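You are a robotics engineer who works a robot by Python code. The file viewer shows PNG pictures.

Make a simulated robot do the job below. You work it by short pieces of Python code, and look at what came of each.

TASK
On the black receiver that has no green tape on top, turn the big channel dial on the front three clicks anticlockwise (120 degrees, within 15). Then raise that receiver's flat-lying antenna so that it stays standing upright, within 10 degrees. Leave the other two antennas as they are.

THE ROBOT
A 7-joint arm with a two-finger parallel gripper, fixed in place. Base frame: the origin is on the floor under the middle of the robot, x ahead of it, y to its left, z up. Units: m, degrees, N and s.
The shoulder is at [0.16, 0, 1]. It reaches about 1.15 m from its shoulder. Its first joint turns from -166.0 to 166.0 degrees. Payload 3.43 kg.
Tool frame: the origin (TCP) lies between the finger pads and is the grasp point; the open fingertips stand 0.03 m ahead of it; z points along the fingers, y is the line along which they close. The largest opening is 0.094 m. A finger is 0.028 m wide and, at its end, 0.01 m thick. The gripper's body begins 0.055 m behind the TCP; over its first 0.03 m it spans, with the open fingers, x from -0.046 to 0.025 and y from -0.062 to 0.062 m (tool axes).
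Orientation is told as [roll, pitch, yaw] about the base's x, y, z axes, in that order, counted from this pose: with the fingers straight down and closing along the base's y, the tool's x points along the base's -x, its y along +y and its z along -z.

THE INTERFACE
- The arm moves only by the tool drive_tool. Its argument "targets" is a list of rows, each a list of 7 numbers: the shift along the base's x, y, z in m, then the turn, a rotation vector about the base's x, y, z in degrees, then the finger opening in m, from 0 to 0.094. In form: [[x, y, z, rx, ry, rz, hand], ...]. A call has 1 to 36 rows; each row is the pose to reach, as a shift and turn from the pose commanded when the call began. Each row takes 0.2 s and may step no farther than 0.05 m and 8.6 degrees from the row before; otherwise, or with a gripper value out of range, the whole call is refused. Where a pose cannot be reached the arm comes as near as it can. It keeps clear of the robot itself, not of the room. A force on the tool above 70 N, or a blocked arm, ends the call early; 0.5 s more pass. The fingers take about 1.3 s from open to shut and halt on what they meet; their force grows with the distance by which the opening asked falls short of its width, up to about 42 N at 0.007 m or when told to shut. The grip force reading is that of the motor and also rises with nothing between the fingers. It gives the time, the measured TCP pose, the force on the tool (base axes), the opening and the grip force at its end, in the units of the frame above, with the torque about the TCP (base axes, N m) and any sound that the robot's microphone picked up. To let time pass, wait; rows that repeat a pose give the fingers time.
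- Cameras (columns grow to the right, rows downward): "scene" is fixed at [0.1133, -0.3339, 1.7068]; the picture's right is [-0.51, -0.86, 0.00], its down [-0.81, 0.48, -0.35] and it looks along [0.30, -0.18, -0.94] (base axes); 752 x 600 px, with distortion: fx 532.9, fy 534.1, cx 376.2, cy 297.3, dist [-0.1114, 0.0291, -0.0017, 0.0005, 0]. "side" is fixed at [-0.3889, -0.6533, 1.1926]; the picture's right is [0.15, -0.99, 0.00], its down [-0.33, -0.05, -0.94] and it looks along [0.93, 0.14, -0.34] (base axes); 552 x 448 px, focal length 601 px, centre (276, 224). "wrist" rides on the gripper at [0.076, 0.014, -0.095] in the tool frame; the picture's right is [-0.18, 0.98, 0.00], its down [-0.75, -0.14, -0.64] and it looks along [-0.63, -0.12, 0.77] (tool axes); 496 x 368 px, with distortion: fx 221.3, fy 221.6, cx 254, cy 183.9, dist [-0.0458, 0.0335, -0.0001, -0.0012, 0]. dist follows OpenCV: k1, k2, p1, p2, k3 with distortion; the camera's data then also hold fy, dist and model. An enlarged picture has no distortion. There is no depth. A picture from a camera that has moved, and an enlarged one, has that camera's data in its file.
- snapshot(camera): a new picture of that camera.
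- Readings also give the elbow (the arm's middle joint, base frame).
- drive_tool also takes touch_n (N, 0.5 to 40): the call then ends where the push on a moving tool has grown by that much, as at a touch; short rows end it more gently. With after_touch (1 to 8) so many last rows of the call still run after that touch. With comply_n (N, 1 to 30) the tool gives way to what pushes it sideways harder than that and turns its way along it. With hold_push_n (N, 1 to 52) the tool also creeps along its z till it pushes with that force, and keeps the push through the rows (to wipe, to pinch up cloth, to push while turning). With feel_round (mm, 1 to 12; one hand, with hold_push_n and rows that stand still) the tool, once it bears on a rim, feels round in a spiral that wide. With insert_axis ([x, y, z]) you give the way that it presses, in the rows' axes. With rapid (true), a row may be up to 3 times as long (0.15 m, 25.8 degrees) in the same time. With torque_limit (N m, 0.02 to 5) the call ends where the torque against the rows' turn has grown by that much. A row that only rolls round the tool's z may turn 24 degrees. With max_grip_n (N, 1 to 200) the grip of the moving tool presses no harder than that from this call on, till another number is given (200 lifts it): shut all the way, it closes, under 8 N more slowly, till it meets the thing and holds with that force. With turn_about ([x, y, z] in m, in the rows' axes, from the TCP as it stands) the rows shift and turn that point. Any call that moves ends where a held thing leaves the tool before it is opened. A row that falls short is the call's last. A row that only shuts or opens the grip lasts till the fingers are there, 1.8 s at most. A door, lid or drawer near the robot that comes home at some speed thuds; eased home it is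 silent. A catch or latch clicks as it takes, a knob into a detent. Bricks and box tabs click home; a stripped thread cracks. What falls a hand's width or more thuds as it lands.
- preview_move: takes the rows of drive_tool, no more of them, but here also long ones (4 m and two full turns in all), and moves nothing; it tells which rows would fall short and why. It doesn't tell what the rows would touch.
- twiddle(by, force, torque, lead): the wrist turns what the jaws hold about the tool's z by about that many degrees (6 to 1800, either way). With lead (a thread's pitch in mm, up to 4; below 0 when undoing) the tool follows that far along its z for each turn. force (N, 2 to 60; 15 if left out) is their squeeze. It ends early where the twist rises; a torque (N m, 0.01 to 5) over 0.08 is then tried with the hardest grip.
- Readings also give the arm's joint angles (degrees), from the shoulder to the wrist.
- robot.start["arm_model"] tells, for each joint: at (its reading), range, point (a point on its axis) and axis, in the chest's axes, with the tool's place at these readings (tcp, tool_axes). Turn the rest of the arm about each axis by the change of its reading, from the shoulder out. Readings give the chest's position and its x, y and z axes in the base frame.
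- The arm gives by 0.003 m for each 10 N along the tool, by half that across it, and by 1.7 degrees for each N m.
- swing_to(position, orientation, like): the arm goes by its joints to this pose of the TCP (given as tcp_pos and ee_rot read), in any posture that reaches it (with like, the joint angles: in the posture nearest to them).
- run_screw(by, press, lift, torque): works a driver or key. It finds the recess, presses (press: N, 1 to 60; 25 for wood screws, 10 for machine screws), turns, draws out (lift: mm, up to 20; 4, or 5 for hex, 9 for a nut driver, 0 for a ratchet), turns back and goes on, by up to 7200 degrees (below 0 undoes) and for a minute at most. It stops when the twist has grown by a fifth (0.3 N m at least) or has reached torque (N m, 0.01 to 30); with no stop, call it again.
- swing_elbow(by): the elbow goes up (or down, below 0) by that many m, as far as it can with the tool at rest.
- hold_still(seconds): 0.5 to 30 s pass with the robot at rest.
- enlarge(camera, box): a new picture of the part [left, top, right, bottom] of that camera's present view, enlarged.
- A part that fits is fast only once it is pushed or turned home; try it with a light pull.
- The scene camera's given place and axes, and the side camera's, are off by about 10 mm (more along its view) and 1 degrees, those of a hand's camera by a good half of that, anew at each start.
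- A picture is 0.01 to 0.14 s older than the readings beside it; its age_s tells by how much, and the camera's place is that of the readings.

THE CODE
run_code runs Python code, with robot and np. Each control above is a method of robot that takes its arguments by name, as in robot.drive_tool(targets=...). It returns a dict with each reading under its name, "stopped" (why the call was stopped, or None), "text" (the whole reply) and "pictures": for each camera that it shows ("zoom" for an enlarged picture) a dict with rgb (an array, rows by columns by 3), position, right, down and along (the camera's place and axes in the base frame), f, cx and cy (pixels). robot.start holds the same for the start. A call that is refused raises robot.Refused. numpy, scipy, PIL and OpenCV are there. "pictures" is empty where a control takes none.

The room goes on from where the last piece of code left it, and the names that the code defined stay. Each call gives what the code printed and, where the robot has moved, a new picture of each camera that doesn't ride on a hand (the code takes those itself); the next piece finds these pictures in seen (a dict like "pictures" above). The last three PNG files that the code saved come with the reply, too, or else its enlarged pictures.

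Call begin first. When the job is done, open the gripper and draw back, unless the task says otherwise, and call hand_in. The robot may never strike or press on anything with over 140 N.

Request:
begin()

```text
The code runs in /workdir/runs/start0.
time_s: 0.0
tcp_pos: [0.4982, -0.2405, 1.0362]
ee_rot: [-0.1, 0.0, 0.0]
wrist_force: [0.1, 0.2, -0.4]
wrist_torque: [0.01, -0.02, -0.03]
finger_gap: 0.094
finger_force: 0.0
joint angles: [34.6, 0.9, -0.9, 129.5, 0.0, 49.6, -35.5]
elbow: [0.1995, -0.0295, 1.4978]
chest position: [0.1611, -0.0001, 0.9988]
chest axes: [[1.0, 0.0, -0.0004], [0.0, 1.0, 0.0], [0.0004, 0.0, 1.0]]
at 0 s; pictures: scene, side
```

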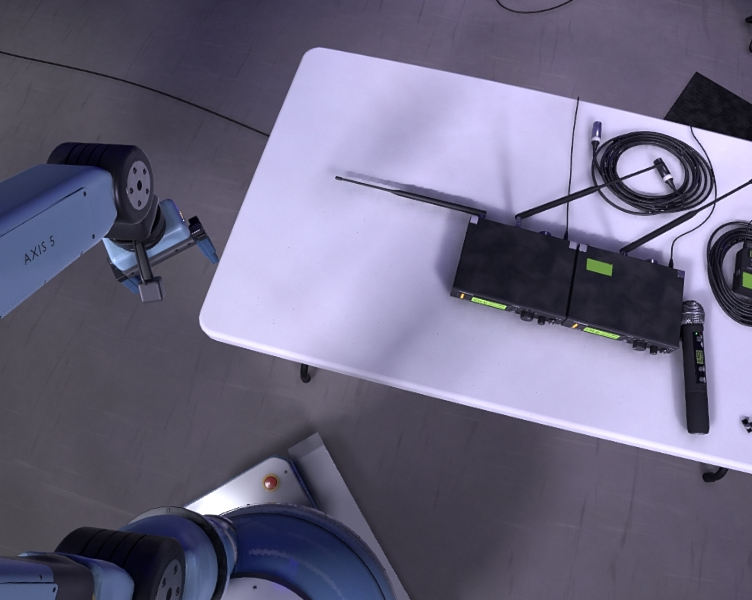

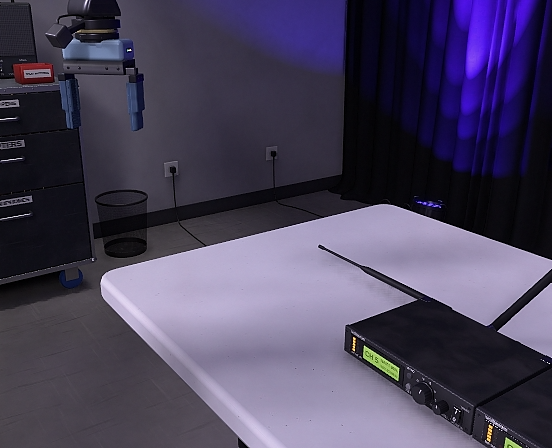

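```python
import numpy as np
from PIL import Image
print(robot.start.keys())
print(robot.start['arm_model'])
for k,p in robot.start['pictures'].items():
    print(k,{a:b for a,b in p.items() if a!='rgb'})
r=robot.enlarge(camera='scene',box=[430,180,630,360]); z1=r['pictures']['zoom']; print({a:b for a,b in z1.items() if a!='rgb'}, z1['rgb'].shape)
r=robot.enlarge(camera='side',box=[330,270,530,448]); z2=r['pictures']['zoom']
r=robot.enlarge(camera='scene',box=[320,130,540,280]); z3=r['pictures']['zoom']
```

```text
dict_keys(['stopped', 'text', 'time_s', 'tcp_pos', 'ee_rot', 'wrist_force', 'wrist_torque', 'finger_gap', 'finger_force', 'joint angles', 'elbow', 'chest position', 'chest axes', 'pictures', 'arm_model'])
{'at': [34.59, 0.88, -0.9, 129.51, 0.01, 49.6, -35.5], 'range': [[-164.0, 164.0], [-84.0, 118.0], [-147.0, 147.0], [2.0, 147.0], [-164.0, 164.0], [-115.0, 115.0], [-172.0, 172.0]], 'point': [[-0.0004, 0.0, -0.1585], [-0.0004, 0.0, 0.0015], [0.0014, -0.0013, 0.151], [0.0406, -0.0292, 0.499], [0.1509, -0.1079, 0.4401], [0.3372, -0.2408, 0.2455], [0.3372, -0.2408, 0.1755]], 'axis': [[0.0004, 0.0, -1.0], [0.5677, 0.8232, 0.0002], [0.0123, -0.0087, 0.9999], [0.5806, 0.8142, 0.0], [0.6203, -0.4423, -0.6478], [0.5807, 0.8141, 0.0002], [0.0004, -0.0001, -1.0]], 'slides': [False, False, False, False, False, False, False], 'tcp': [0.3373, -0.2408, 0.0405], 'tool_axes': [[-1.0, 0.0001, -0.0004], [0.0001, 1.0, -0.0001], [0.0004, -0.0001, -1.0]]}
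scene {'position': array([ 0.1133, -0.3339,  1.7068]), 'right': array([-0.5091, -0.8607,  0.    ]), 'down': array([-0.8069,  0.4773, -0.3479]), 'along': array([ 0.2995, -0.1771, -0.9375]), 'f': 532.9, 'cx': 376.2, 'cy': 297.3, 'fy': 534.1, 'dist': array([-0.1114,  0.0291, -0.0017,  0.0005,  0.    ]), 'model': 'radial', 'age_s': 0.099}
wrist {'position': array([ 0.4228, -0.2274,  1.1328]), 'right': array([1.854e-01, 9.827e-01, 4.000e-04]), 'down': array([ 0.7535, -0.1424,  0.6418]), 'along': array([ 0.6308, -0.1187, -0.7669]), 'f': 221.3, 'cx': 254.0, 'cy': 183.9, 'fy': 221.6, 'dist': array([-0.0458,  0.0335, -0.0001, -0.0012,  0.    ]), 'model': 'radial', 'age_s': 0.024}
side {'position': array([-0.3889, -0.6533,  1.1926]), 'right': array([ 0.154 , -0.9881,  0.    ]), 'down': array([-0.3332, -0.0519, -0.9414]), 'along': array([ 0.9302,  0.145 , -0.3372]), 'f': 601.4, 'cx': 276.0, 'cy': 224.0, 'age_s': 0.05}
{'position': array([ 0.1133, -0.3339,  1.7068]), 'right': array([-0.5091, -0.8607,  0.    ]), 'down': array([-0.8069,  0.4773, -0.3479]), 'along': array([ 0.2995, -0.1771, -0.9375]), 'f': 1728.4, 'cx': -135.0, 'cy': 389.8, 'age_s': 0.099} (599, 752, 3)
at 0 s; pictures: 002_zoom.png, 003_zoom.png, 004_zoom.png
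```

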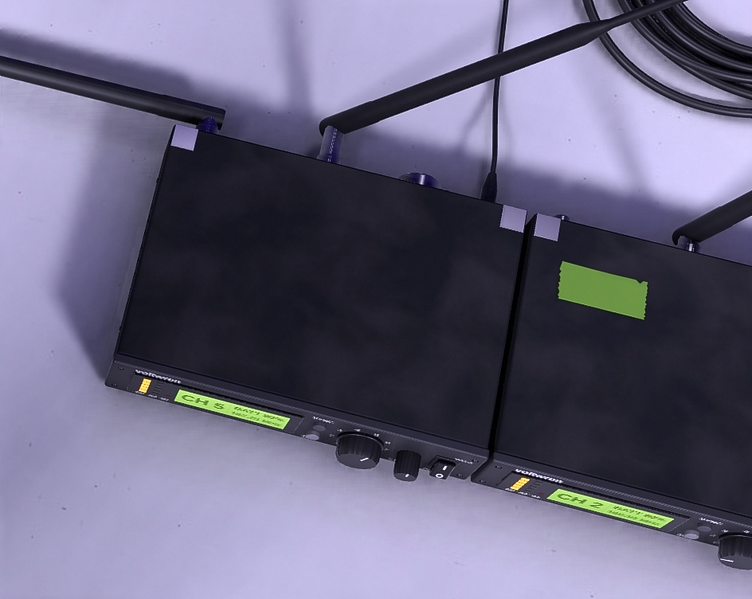

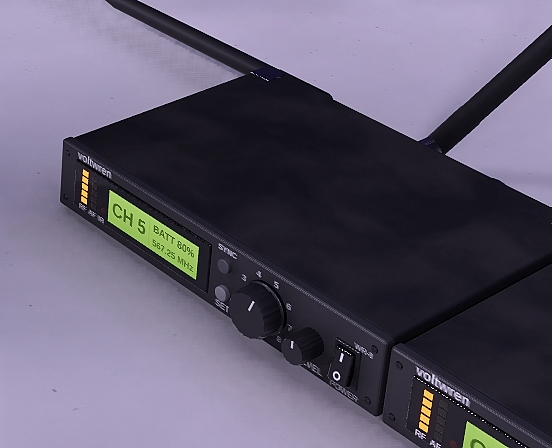

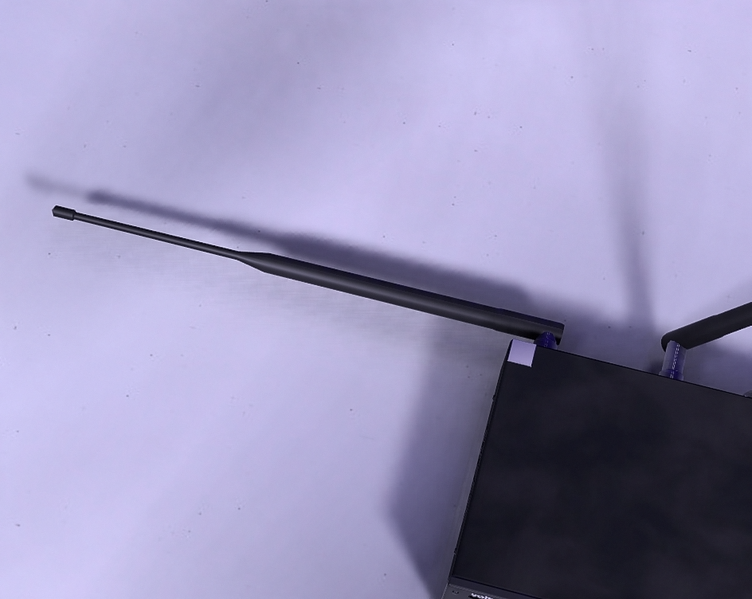

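```python
import cv2
from scipy.spatial.transform import Rotation as Rot
def ray(p,u,v):
    fy=p.get('fy',p['f'])
    if 'dist' in p and p['dist'] is not None:
        K=np.array([[p['f'],0,p['cx']],[0,fy,p['cy']],[0,0,1.]])
        xy=cv2.undistortPointsIter(np.array([[[u,v]]],float),K,np.array(p['dist'],float),None,None,(3,100,1e-9))[0,0]
    else:
        xy=np.array([(u-p['cx'])/p['f'],(v-p['cy'])/fy])
    d=xy[0]*np.array(p['right'])+xy[1]*np.array(p['down'])+np.array(p['along'])
    return np.array(p['position'],float),d/np.linalg.norm(d)
def tri(obs):
    A=np.zeros((3,3));b=np.zeros(3);rs=[]
    for p,u,v in obs:
        o,d=ray(p,u,v);M=np.eye(3)-np.outer(d,d);A+=M;b+=M@o;rs.append((o,M))
    x=np.linalg.solve(A,b)
    return x,[round(float(np.linalg.norm(M@(x-o))),4) for o,M in rs]
def proj(p,X):
    X=np.array(X,float)-p['position']
    c=np.array([X@p['right'],X@p['down'],X@p['along']])
    x,y=c[0]/c[2],c[1]/c[2]
    if 'dist' in p and p['dist'] is not None:
        k1,k2,p1,p2,k3=p['dist'];r2=x*x+y*y;s=1+k1*r2+k2*r2*r2+k3*r2**3
        x,y=x*s+2*p1*x*y+p2*(r2+2*x*x),y*s+p1*(r2+2*y*y)+2*p2*x*y
    return np.array([p['f']*x+p['cx'],p.get('fy',p['f'])*y+p['cy']])
def onz(p,u,v,z):
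    o,d=ray(p,u,v);return o+d*(z-o[2])/d[2]
np.set_printoptions(precision=4,suppress=True)
S=robot.start['pictures']
print('front-left top',tri([(z1,115,353),(z2,73,141)]))
print('front-right top',tri([(z1,489,450),(z2,391,338)]))
print('dial',tri([(z1,357,457),(z2,246,314)]))
print('small',tri([(z1,405,474),(z2,293,350)]))
print('back-left top',tri([(z1,175,124),(z2,262,68)]))
print('ant tip',tri([(z3,54,211),(S['side'],319,246)]))
print('ant2 base',tri([(z1,328,125),(z2,432,146)]))
print('table corner', tri([(S['scene'],203,328),(S['side'],101,283)]))
Image.fromarray(S['wrist']['rgb']).save('w0.png')
r=robot.enlarge(camera='side',box=[390,360,482,435]); z4=r['pictures']['zoom']
Image.fromarray(z4['rgb']).save('z4.png')
r=robot.enlarge(camera='scene',box=[560,80,752,260]); z5=r['pictures']['zoom']
Image.fromarray(z5['rgb']).save('z5.png')
```

```text
front-left top (array([ 0.3549, -0.6423,  0.7796]), [0.0023, 0.0023])
front-right top (array([ 0.198 , -0.7887,  0.7821]), [0.0037, 0.0037])
dial (array([ 0.2348, -0.7305,  0.7623]), [0.0039, 0.0039])
small (array([ 0.213 , -0.7497,  0.7601]), [0.0033, 0.0033])
back-left top (array([ 0.4599, -0.7531,  0.7816]), [0.0041, 0.0041])
ant tip (array([ 0.6826, -0.5717,  0.7649]), [0.0021, 0.0021])
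ant2 base (array([ 0.4204, -0.8466,  0.758 ]), [0.0029, 0.0029])
table corner (array([ 0.541 , -0.1924,  0.7257]), [0.0047, 0.0047])
at 0 s; pictures: w0.png, z4.png, z5.png
```

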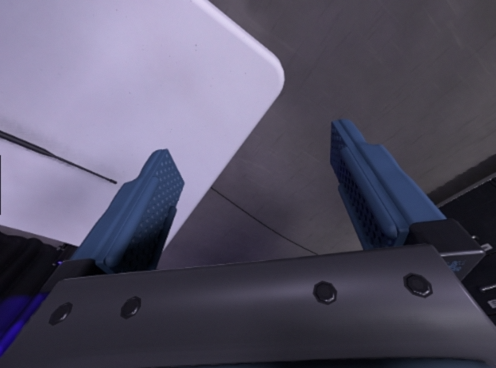

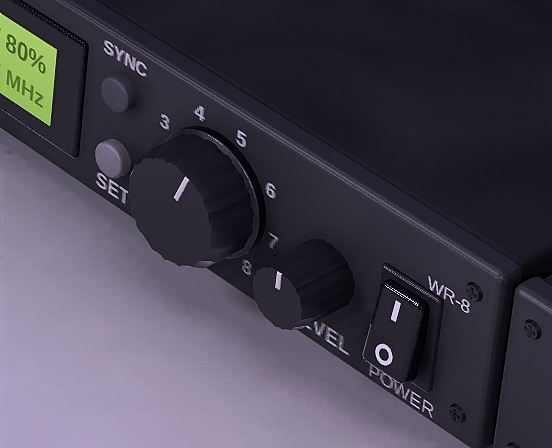

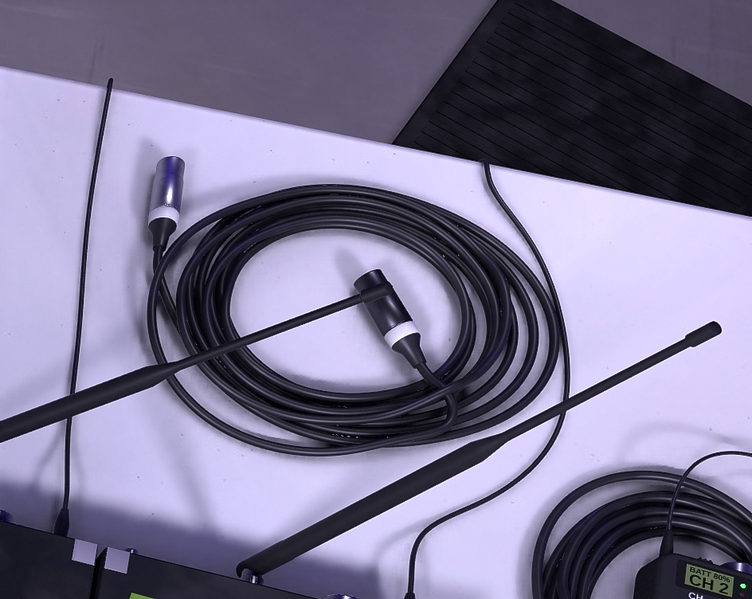

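```python
R0=np.diag([-1.,1,-1])
def rotm(e): return Rot.from_euler('xyz',e,degrees=True).as_matrix()@R0
def eul(M): return Rot.from_matrix(M@R0.T).as_euler('xyz',degrees=True)
last=robot.start
def pose(r=None):
    r=r or last
    return np.array(r['tcp_pos'],float),rotm(r['ee_rot'])
def show(r):
    print('t',r['time_s'],'pos',r['tcp_pos'],'rot',r['ee_rot'],'F',r['wrist_force'],'T',r['wrist_torque'],'gap',r['finger_gap'],'gf',r['finger_force'],'stop',r['stopped'])
    print('   joints',r['joint angles'])
    for l in r['text'].split('\n'):
        if any(k in l.lower() for k in ('sound','click','thud','short','heard')): print('   >>',l)
cmdP,cmdR=pose(); hand=0.094
def rows_to(P,M,h,step=0.03,astep=6.,nmin=1):
    dP=np.array(P)-cmdP; rv=Rot.from_matrix(M@cmdR.T).as_rotvec(degrees=True)
    n=max(nmin,int(np.ceil(np.linalg.norm(dP)/step)),int(np.ceil(np.linalg.norm(rv)/astep)))
    return [list(map(float,np.r_[dP*(i+1)/n,rv*(i+1)/n,h])) for i in range(n)]
def go(P,M=None,h=None,step=0.03,astep=6.,nmin=1,hold=1,quiet=False,**kw):
    global cmdP,cmdR,hand,last
    if M is None: M=cmdR
    if h is None: h=hand
    rows=rows_to(P,M,h,step,astep,nmin); rows+= [rows[-1]]*hold
    assert len(rows)<=36,len(rows)
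    r=robot.drive_tool(targets=rows,**kw); last=r; hand=h
    if r['stopped']: cmdP,cmdR=pose(r)
    else: cmdP,cmdR=np.array(P,float),M
    if not quiet: show(r)
    return r
def snap(name,cam='wrist',scale=2):
    p=robot.snapshot(camera=cam)['pictures'][cam]
    im=Image.fromarray(p['rgb']); im=im.resize((im.width*scale,im.height*scale),Image.LANCZOS); im.save(name+'.png'); return p
def zoom(name,cam,box,gamma=1.0):
    p=robot.enlarge(camera=cam,box=[int(b) for b in box])['pictures']['zoom']
    a=(255*(p['rgb']/255.)**gamma).astype(np.uint8)
    Image.fromarray(a).save(name+'.png'); return p
U=np.array([0,0,1.]); D=np.array([0.682,-0.731,0]); D/=np.linalg.norm(D); Rr=np.cross(D,U)
dial=np.array([0.2348,-0.7305,0.7623])
M=rotm([0,0,-47]); P=dial-0.03*D; P[2]=0.90
print(robot.preview_move(targets=rows_to(P,M,0.094))['text'])
r=go(P,M)
print(r['text'])
w1=snap('w1')
```

```text
every row is in reach
t 5.0 pos [0.2148, -0.7109, 0.902] rot [0.2, 0.1, -47.0] F [0.8, -0.8, -0.1] T [-0.02, 0.0, -0.05] gap 0.094 gf 0.0 stop None
   joints [72.3, 40.5, -19.8, 91.0, 16.4, 51.5, -51.0]
time_s: 5.0
tcp_pos: [0.2148, -0.7109, 0.902]
ee_rot: [0.2, 0.1, -47.0]
wrist_force: [0.8, -0.8, -0.1]
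wrist_torque: [-0.02, 0.0, -0.05]
finger_gap: 0.094
finger_force: 0.0
joint angles: [72.3, 40.5, -19.8, 91.0, 16.4, 51.5, -51.0]
elbow: [0.253, -0.3416, 1.3528]
joints allow a turn about the tool's z of: [250.0, -180.0]
chest position: [0.1609, -0.0002, 0.9988]
chest axes: [[1.0, 0.0, -0.0004], [0.0, 1.0, 0.0001], [0.0004, -0.0001, 1.0]]
at 5 s; pictures: scene, side, w1.png
```

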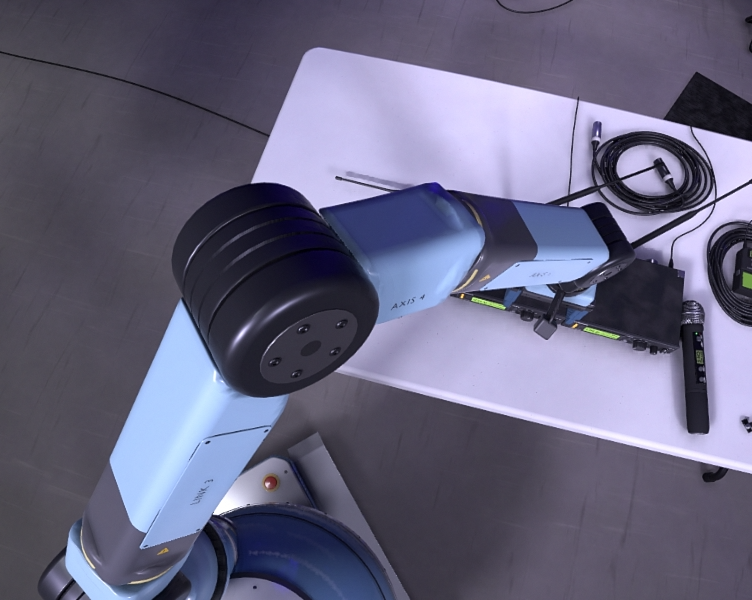

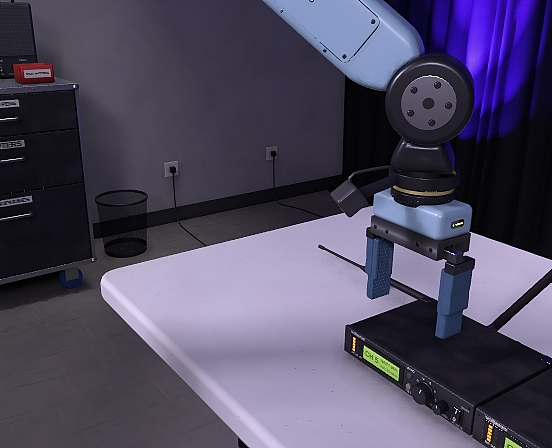

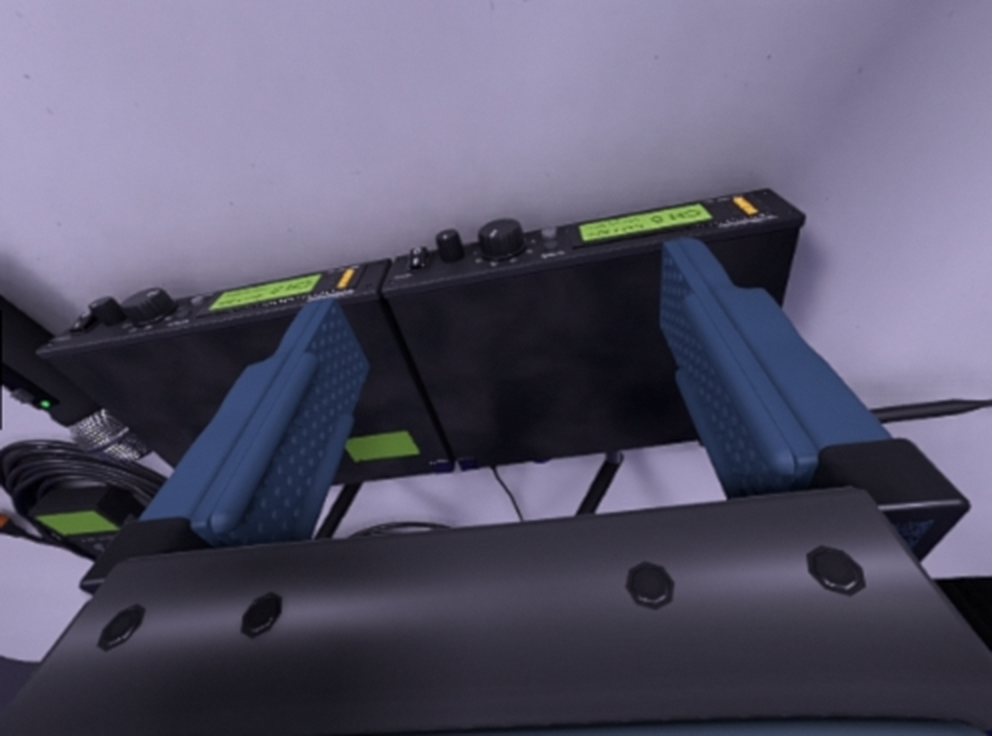

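```python
views={}
def look(name,X,half=35,gamma=0.6):
    p=robot.snapshot(camera='wrist')['pictures']['wrist']
    u,v=proj(p,X)
    hw=half*496/368
    u=min(max(u,hw),496-hw); v=min(max(v,half),368-half)
    z=robot.enlarge(camera='wrist',box=[int(u-hw),int(v-half),int(u+hw),int(v+half)])['pictures']['zoom']
    im=Image.fromarray((255*(z['rgb']/255.)**gamma).astype(np.uint8)); im=im.resize((im.width*2,im.height*2),Image.LANCZOS); im.save(name+'.png')
    views[name]=dict(full=p,zoom=z,pose=pose(),r=last)
    return z
look('v0',dial+0.01*Rr,half=31)
P=dial-0.05*D; P[2]=0.82
go(P,M); look('v1',dial+0.01*Rr,half=40)
P=dial-0.05*D+0.015*Rr; P[2]=0.785
go(P,M,step=0.02); look('v2',dial+0.01*Rr,half=45)
```

```text
t 6.0 pos [0.2001, -0.6926, 0.8215] rot [0.2, 0.1, -47.0] F [0.6, 0.7, 0.1] T [0.02, 0.01, -0.01] gap 0.094 gf 0.0 stop None
   joints [74.5, 44.5, -17.6, 95.8, 18.3, 42.7, -54.0]
t 6.8 pos [0.1902, -0.7042, 0.788] rot [0.3, 0.1, -47.0] F [0.2, 0.3, -0.2] T [0.01, 0.01, 0.0] gap 0.094 gf 0.1 stop None
   joints [76.3, 48.1, -16.6, 93.8, 19.0, 41.1, -55.2]
at 7 s; pictures: scene, side, v0.png, v1.png, v2.png
```

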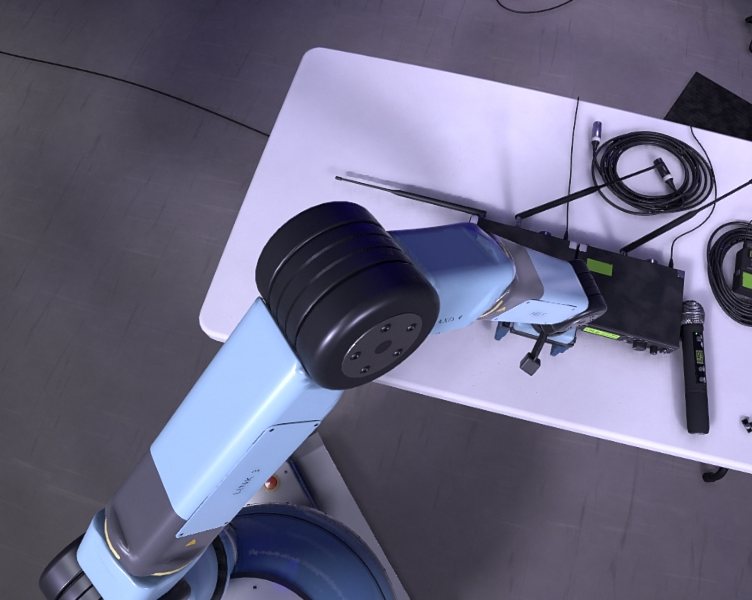

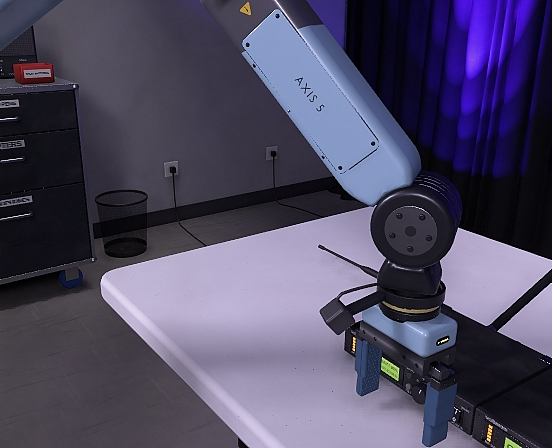

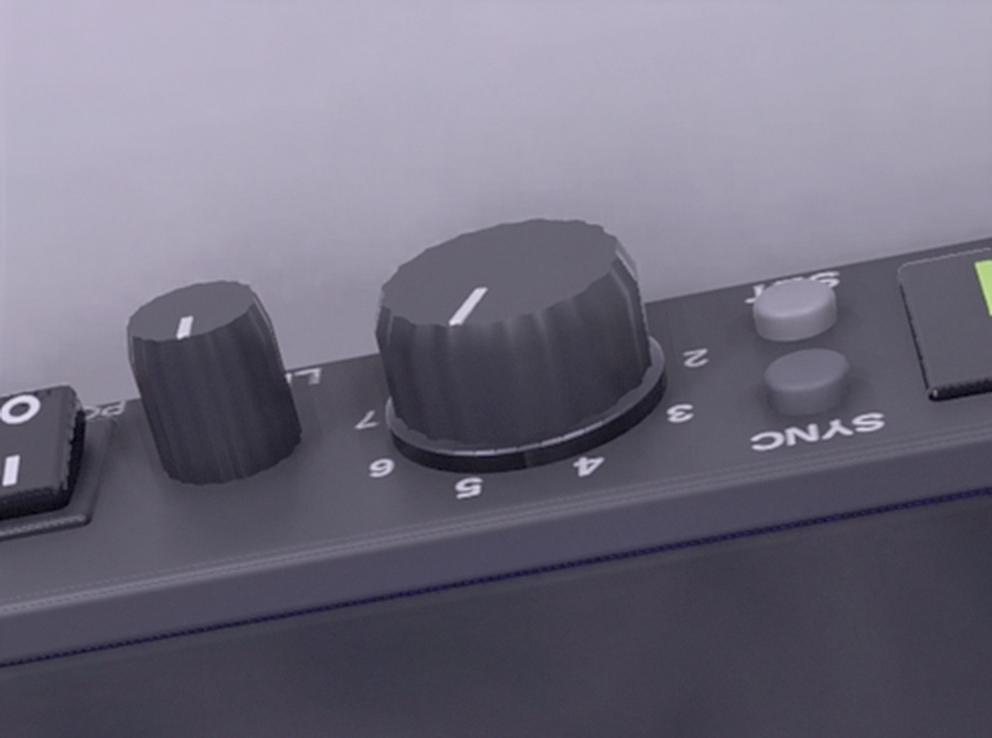

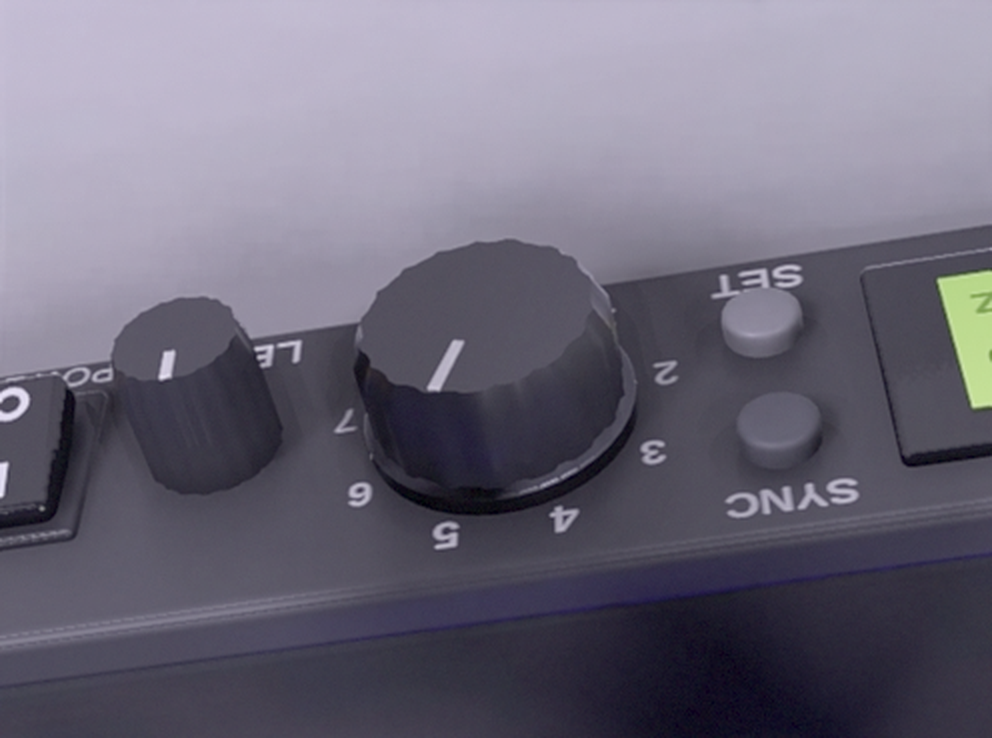

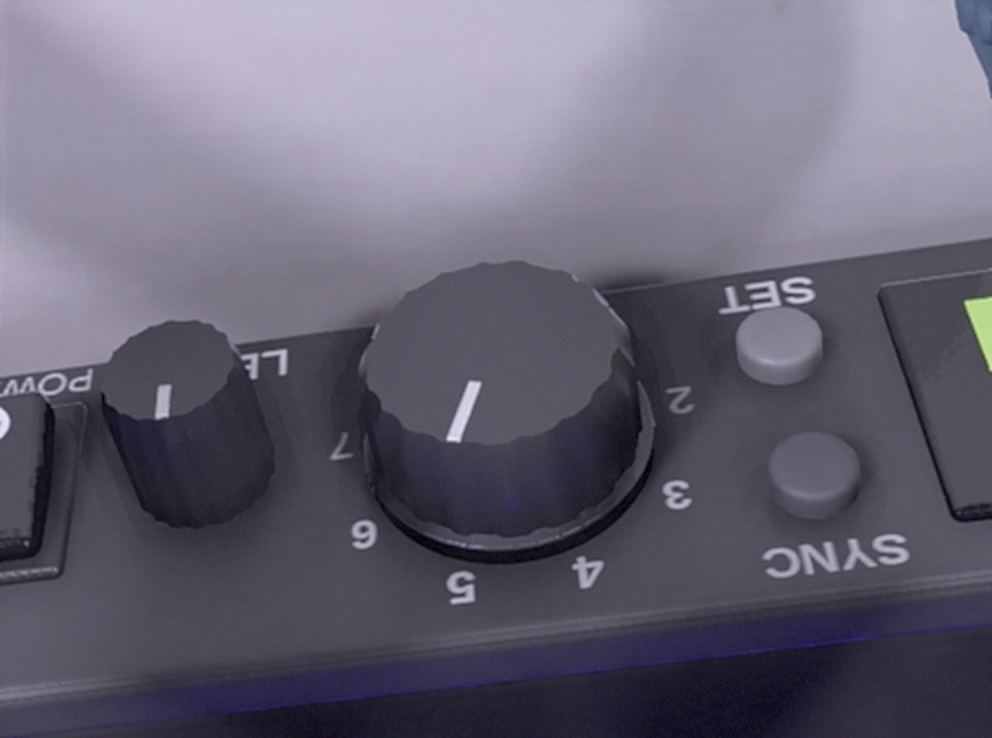

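```python
def rot(ax,deg): return Rot.from_rotvec(np.array(ax)/np.linalg.norm(ax)*deg,degrees=True).as_matrix()
Mv=M.copy()
P=dial-0.05*D; P[2]=0.825; go(P,Mv,quiet=True)
# yaw +40
Q=rot(U,40); P=dial+Q@(-0.05*D); P[2]=0.825
go(P,Q@Mv,hold=2); look('v3',dial+0.008*Rr,half=42)
Q=rot(U,-40); P=dial+Q@(-0.05*D); P[2]=0.825
go(P,Q@Mv,hold=2); look('v4',dial+0.008*Rr,half=42)
P=dial-0.05*D; P[2]=0.825; go(P,Mv,quiet=True)
Q=rot(-D,30); P=dial+Q@(-0.05*D+0.065*U)
print(robot.preview_move(targets=rows_to(P,Q@Mv,0.094))['text'])
go(P,Q@Mv,hold=2); look('v5',dial+0.008*Rr,half=42)
```

```text
t 9.7 pos [0.1859, -0.7246, 0.8257] rot [0.2, 0.0, -7.1] F [-0.1, 0.3, 0.7] T [-0.01, 0.02, 0.0] gap 0.094 gf 0.1 stop None
   joints [83.2, 45.8, -7.4, 89.9, 7.6, 45.1, -86.7]
t 13.0 pos [0.232, -0.6804, 0.8268] rot [0.0, -0.3, -87.1] F [0.4, -0.1, 0.3] T [-0.03, 0.01, -0.01] gap 0.094 gf 0.1 stop None
   joints [65.6, 44.9, -26.4, 97.6, 27.1, 43.7, -18.2]
every row is in reach
t 16.5 pos [0.2239, -0.6724, 0.8216] rot [-29.8, 0.1, -47.0] F [0.0, -0.1, 0.4] T [0.0, 0.03, 0.03] gap 0.094 gf 0.1 stop None
   joints [47.1, 47.6, -40.6, 108.9, 7.6, 16.9, -33.4]
at 17 s; pictures: scene, side, v3.png, v4.png, v5.png
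```

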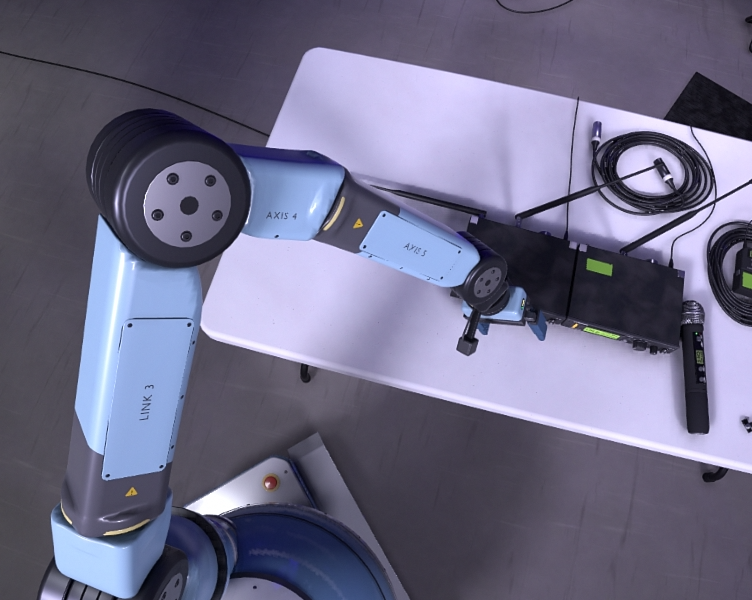

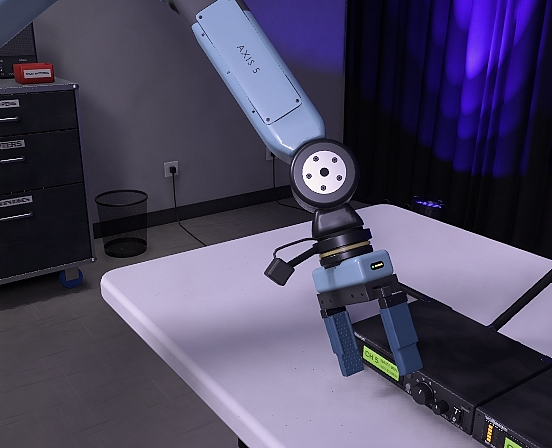

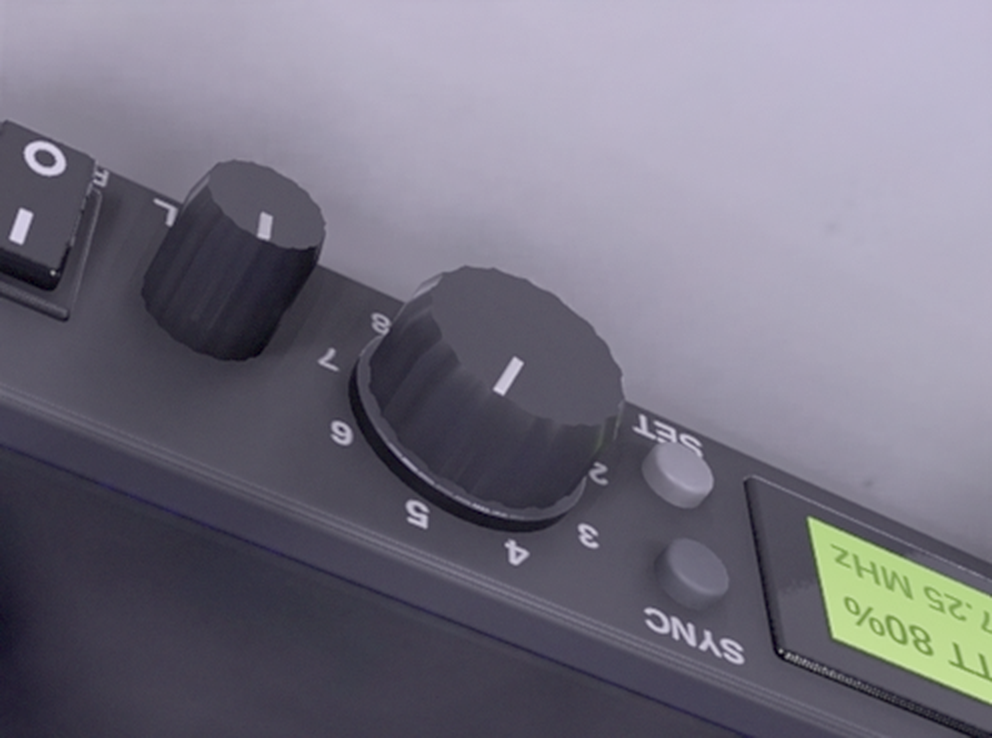

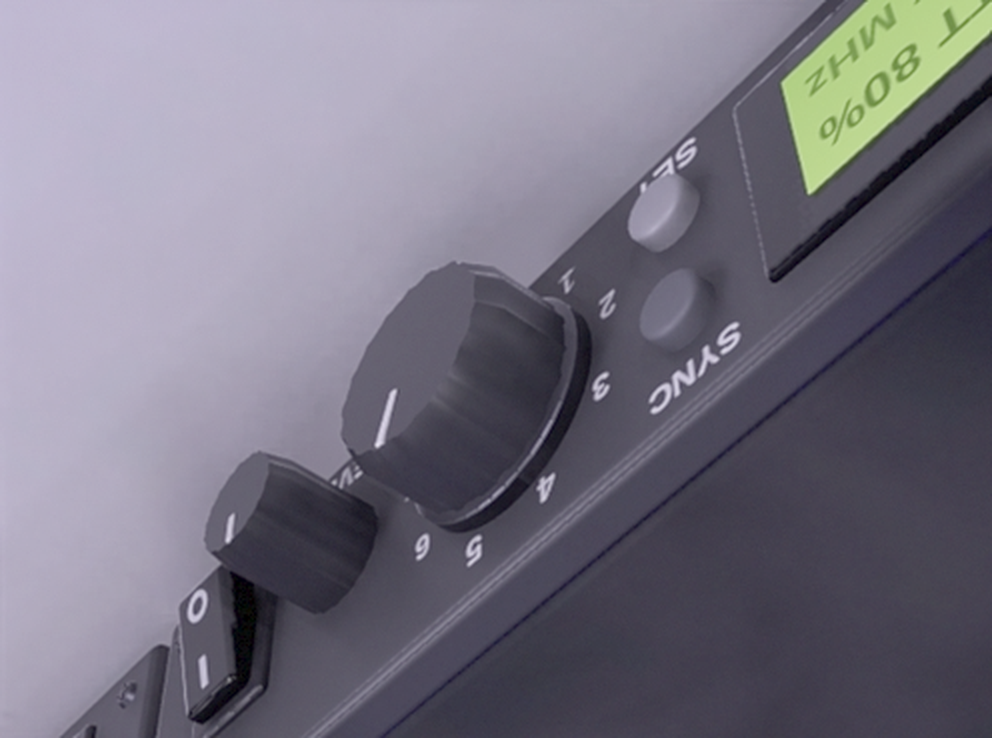

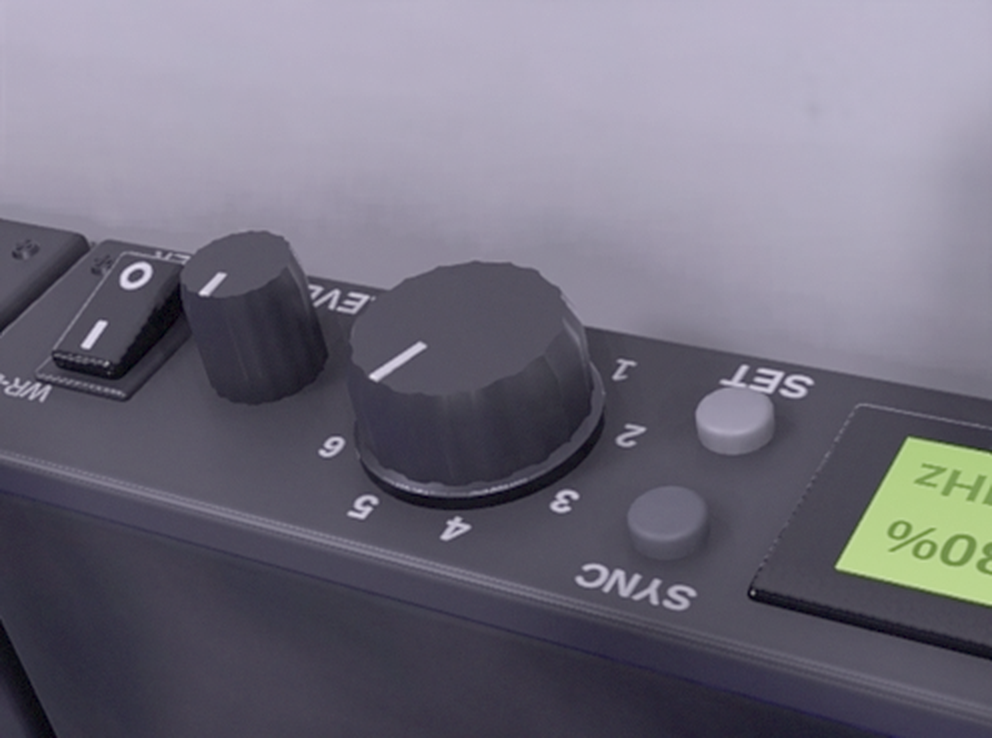

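```python
from scipy.optimize import least_squares
obs={
'd2':{'v0':(695,358),'v1':(665,373),'v2':(680,400),'v3':(598,473),'v4':(607,304),'v5':(629,435)},
'd3':{'v0':(680,413),'v1':(653,452),'v2':(677,494),'v3':(588,536),'v4':(600,387),'v5':(564,500)},
'd4':{'v0':(589,466),'v1':(565,519),'v2':(588,572),'v3':(517,552),'v4':(546,487),'v5':(455,528)},
'd5':{'v0':(468,488),'v1':(445,535),'v2':(461,587),'v3':(417,514),'v4':(474,550),'v5':(363,507)},
'd6':{'v0':(381,468),'v1':(359,494),'v2':(363,534),'v3':(342,433),'v4':(422,547),'v5':(331,446)},
'd7':{'v0':(367,420),'v1':(345,420),'v2':(341,446),'v3':(328,358)},
'pin':{'v0':(482,289),'v1':(458,341),'v2':(474,382),'v3':(518,359),'v4':(394,390),'v5':(421,344)},
'pout':{'v0':(455,324),'v1':(434,390),'v2':(453,441),'v3':(499,393),'v4':(380,447),'v5':(375,379)},
'lin':{'v0':(186,317),'v1':(169,351),'v2':(164,385),'v3':(266,214),'v4':(232,514),'v5':(220,274)},
'lout':{'v0':(183,337),'v1':(165,379),'v2':(162,417),'v3':(264,238),'v4':(228,542),'v5':(205,295)},
'set':{'v0':(795,302),'v1':(761,315),'v2':(779,338),'v3':(679,469),'v4':(655,213),'v5':(735,413)},
'sync':{'v0':(806,373),'v1':(778,422),'v2':(813,465),'v3':(694,567),'v4':(666,310),'v5':(667,513)},
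'O':{'v0':(20,408),'v3':(45,158),'v4':(198,606),'v5':(136,275)},
'lcdT':{'v1':(973,408),'v3':(832,638),'v4':(809,194),'v5':(836,567)},
'lcdB':{'v0':(975,262),'v1':(937,278),'v2':(965,299),'v3':(807,517),'v4':(782,82),'v5':(908,437)},
}
def corr(p,Mtool,c):
    q=dict(p); dR=Mtool@Rot.from_rotvec(c[3:6],degrees=True).as_matrix()@Mtool.T
    q['position']=np.array(p['position'])+Mtool@c[:3]
    for k in ('right','down','along'): q[k]=dR@np.array(p[k])
    return q
names=list(obs)
X0=np.array([tri([(views[v]['zoom'],u/2,w/2) for v,(u,w) in obs[n].items()])[0] for n in names])
def res(x):
    c=x[:6];X=x[6:].reshape(-1,3);o=[]
    cams={v:corr(views[v]['zoom'],views[v]['pose'][1],c) for v in ['v0','v1','v2','v3','v4','v5']}
    for n,Xi in zip(names,X):
        for v,(u,w) in obs[n].items(): o+=list(proj(cams[v],Xi)-np.array([u/2,w/2]))
    o+=list(c[:3]/0.005*2)+list(c[3:]/0.6*2)
    return np.array(o)
s=least_squares(res,np.r_[np.zeros(6),X0.ravel()],x_scale=np.r_[[.001]*3,[.1]*3,[.001]*X0.size])
print('rms before',np.sqrt(np.mean(res(np.r_[np.zeros(6),X0.ravel()])**2)),'after',np.sqrt(np.mean(s.fun**2)))
cal=s.x[:6];print(cal)
X=dict(zip(names,s.x[6:].reshape(-1,3)))
for n in names: d=X[n]-dial; print(n,X[n],'R,D,U mm',np.round(1000*np.array([d@Rr,d@D,d@U]),1))
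for v in views:
    cam=corr(views[v]['zoom'],views[v]['pose'][1],cal)
    print(v,cam['f'],np.mean([proj(cam,X[n])-np.array(obs[n][v])/2 for n in names if v in obs[n]],0))
```

```text
rms before 5.979911878528016 after 1.9213399131371716
[-0.0041 -0.0002  0.0098  0.8298 -0.2466 -1.701 ]
d2 [ 0.2427 -0.7271  0.7608] R,D,U mm [-8.1  2.8 -1.5]
d3 [ 0.2415 -0.7283  0.7717] R,D,U mm [-6.4  2.9  9.4]
d4 [ 0.2356 -0.7342  0.7787] R,D,U mm [ 1.9  3.3 16.4]
d5 [ 0.228  -0.7419  0.7789] R,D,U mm [12.7  3.7 16.6]
d6 [ 0.2221 -0.7477  0.7721] R,D,U mm [21.1  3.9  9.8]
d7 [ 0.2207 -0.7493  0.7613] R,D,U mm [23.1  4.1 -1. ]
pin [ 0.2212 -0.7301  0.768 ] R,D,U mm [ 9.7 -9.6  5.7]
pout [ 0.2199 -0.7317  0.774 ] R,D,U mm [11.7 -9.3 11.7]
lin [ 0.2014 -0.7485  0.7647] R,D,U mm [36.7 -9.6  2.4]
lout [ 0.2016 -0.7486  0.7684] R,D,U mm [36.6 -9.5  6.1]
set [ 0.2482 -0.719   0.7565] R,D,U mm [-17.6   0.8  -5.8]
sync [ 0.2482 -0.7188  0.772 ] R,D,U mm [-17.7   0.6   9.7]
O [ 0.1934 -0.7679  0.7592] R,D,U mm [55.8 -0.9 -3.1]
lcdT [ 0.2608 -0.7073  0.7728] R,D,U mm [-34.9   0.7  10.5]
lcdB [ 0.2605 -0.7071  0.7543] R,D,U mm [-34.7   0.4  -8. ]
v0 1296.0 [-0.3909  0.2638]
v1 1012.6 [1.1883 3.683 ]
v2 900.0 [-0.8483  0.1582]
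v3 958.0 [ 0.8596 -3.3328]
v4 967.0 [-0.7024 -2.5252]
v5 966.2 [-0.1624  1.7252]
at 17 s; pictures: none, as the robot has not moved
```

```python
P=dial-0.09*D; P[2]=0.83
go(P,Mv,hold=3)
p=snap('w2')
Pt,Mt=pose()
for sy in (-1,1):
    for sx in (-1,1):
        Xf=Pt+Mt@np.array([0.014*sx,0.047*sy,0.03])
        print(sx,sy,proj(p,Xf),proj(corr(p,Mt,cal),Xf))
def zoom2(name,cam,box,gamma=0.7,k=2):
    p=robot.enlarge(camera=cam,box=[int(b) for b in box])['pictures']['zoom']
    im=Image.fromarray((255*(p['rgb']/255.)**gamma).astype(np.uint8)); im=im.resize((int(im.width*k),int(im.height*k)),Image.LANCZOS); im.save(name+'.png'); return p
fa=zoom2('fa','wrist',[110,135,210,215]); fb=zoom2('fb','wrist',[300,110,400,190])
u,v=proj(S['side'],Pt); fs=zoom2('fs','side',[u-80,v-90,u+80,v+40],k=1.5)
```

```text
t 18.2 pos [0.1741, -0.6629, 0.833] rot [0.1, -0.1, -46.9] F [-0.4, 0.3, -1.1] T [-0.03, 0.01, -0.02] gap 0.094 gf 0.0 stop None
   joints [77.5, 40.9, -15.6, 101.0, 16.0, 40.3, -54.9]
-1 -1 [196.4052 176.9364] [189.7286 177.6468]
1 -1 [181.3397 143.1784] [173.8561 141.2136]
-1 1 [329.5781 156.6603] [332.766  160.7808]
1 1 [330.8711 117.4853] [336.2339 118.9057]
at 18 s; pictures: scene, side, fa.png, fb.png, fs.png
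```

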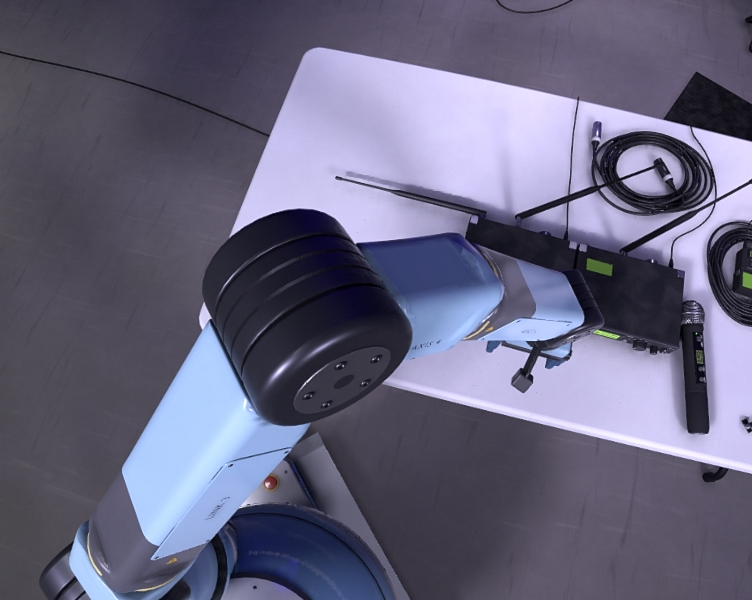

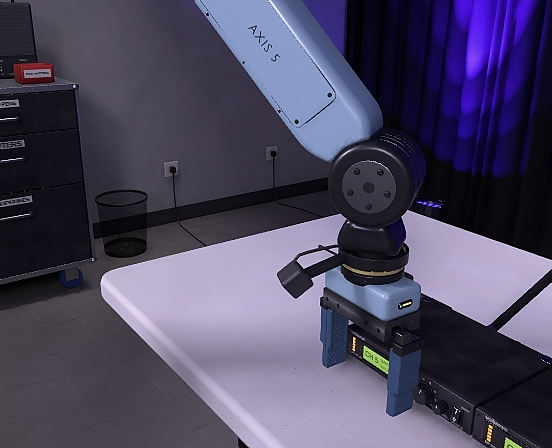

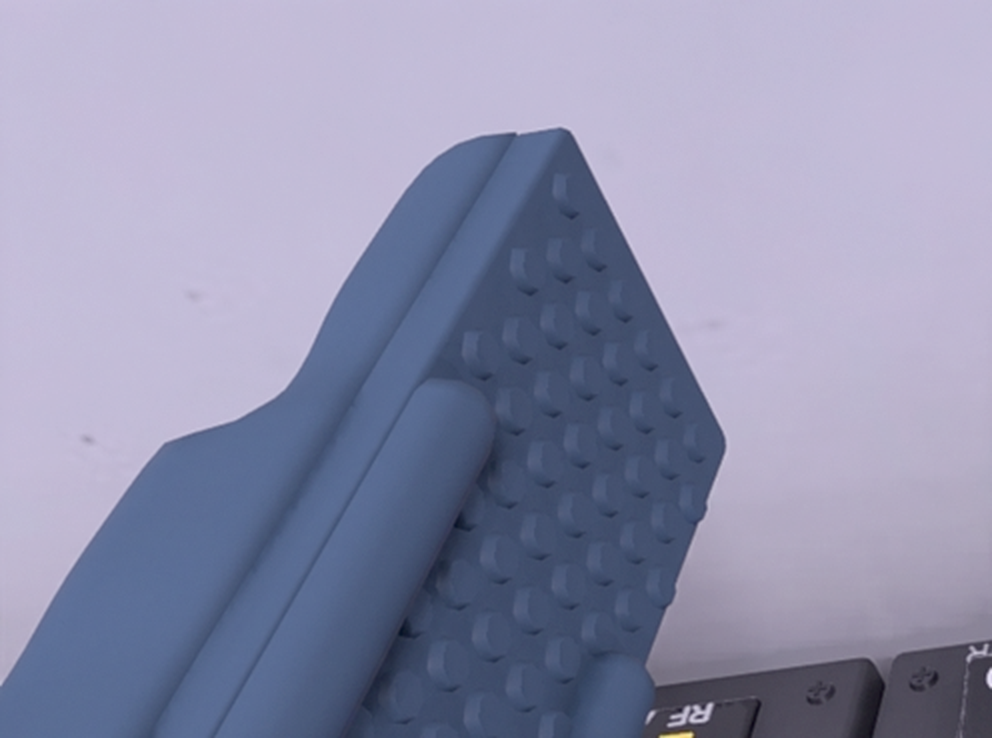

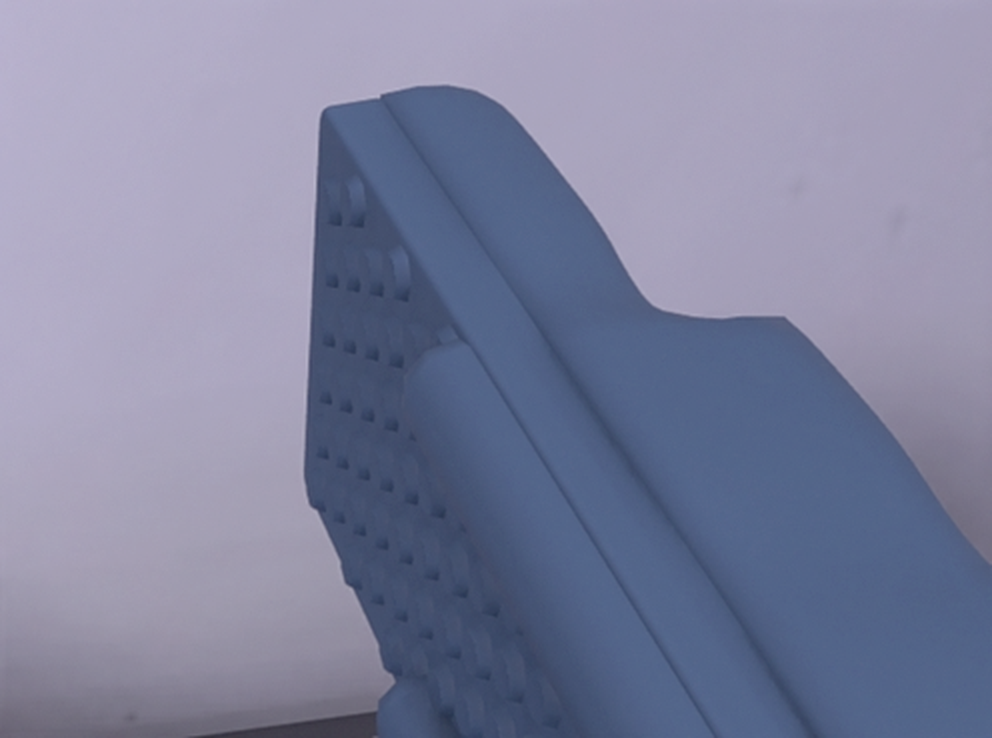

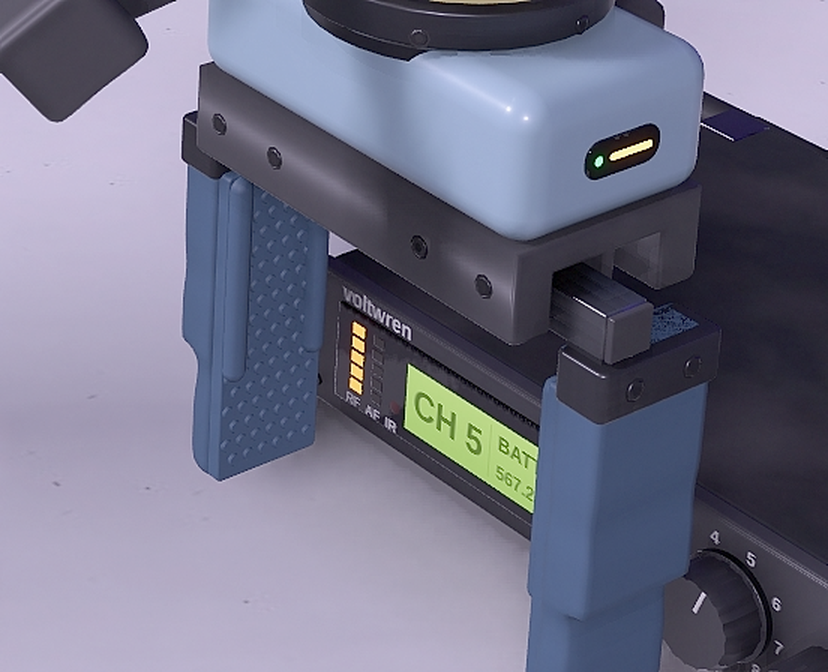

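```python
fing={}
for g in (0.06,0.03,0.0):
    r=go(cmdP,cmdR,h=g,hold=4)
    n='g%02d'%int(g*1000)
    fing[g]=(zoom2(n,'wrist',[190,105,320,201]),pose(),r['finger_gap'])
fs0=robot.enlarge(camera='side',box=[310,310,440,415])['pictures']['zoom']
```

```text
t 20.0 pos [0.174, -0.6645, 0.8332] rot [0.1, 0.0, -46.9] F [-0.9, 0.6, 0.4] T [-0.02, -0.02, -0.02] gap 0.06 gf 0.0 stop None
   joints [77.5, 40.9, -15.6, 101.0, 16.0, 40.3, -54.9]
t 21.8 pos [0.1744, -0.665, 0.8329] rot [0.1, 0.0, -46.9] F [0.7, 0.3, 0.2] T [0.0, 0.0, -0.01] gap 0.0302 gf 0.1 stop None
   joints [77.5, 41.0, -15.6, 100.8, 16.0, 40.4, -54.8]
t 23.4 pos [0.1741, -0.6646, 0.8329] rot [0.1, 0.0, -46.9] F [-1.0, -0.1, 0.0] T [0.01, 0.0, 0.0] gap 0.0 gf 31.9 stop None
   joints [77.5, 41.0, -15.7, 100.9, 15.9, 40.4, -54.9]
at 23 s; pictures: scene, side, g60.png, g30.png, g00.png
```

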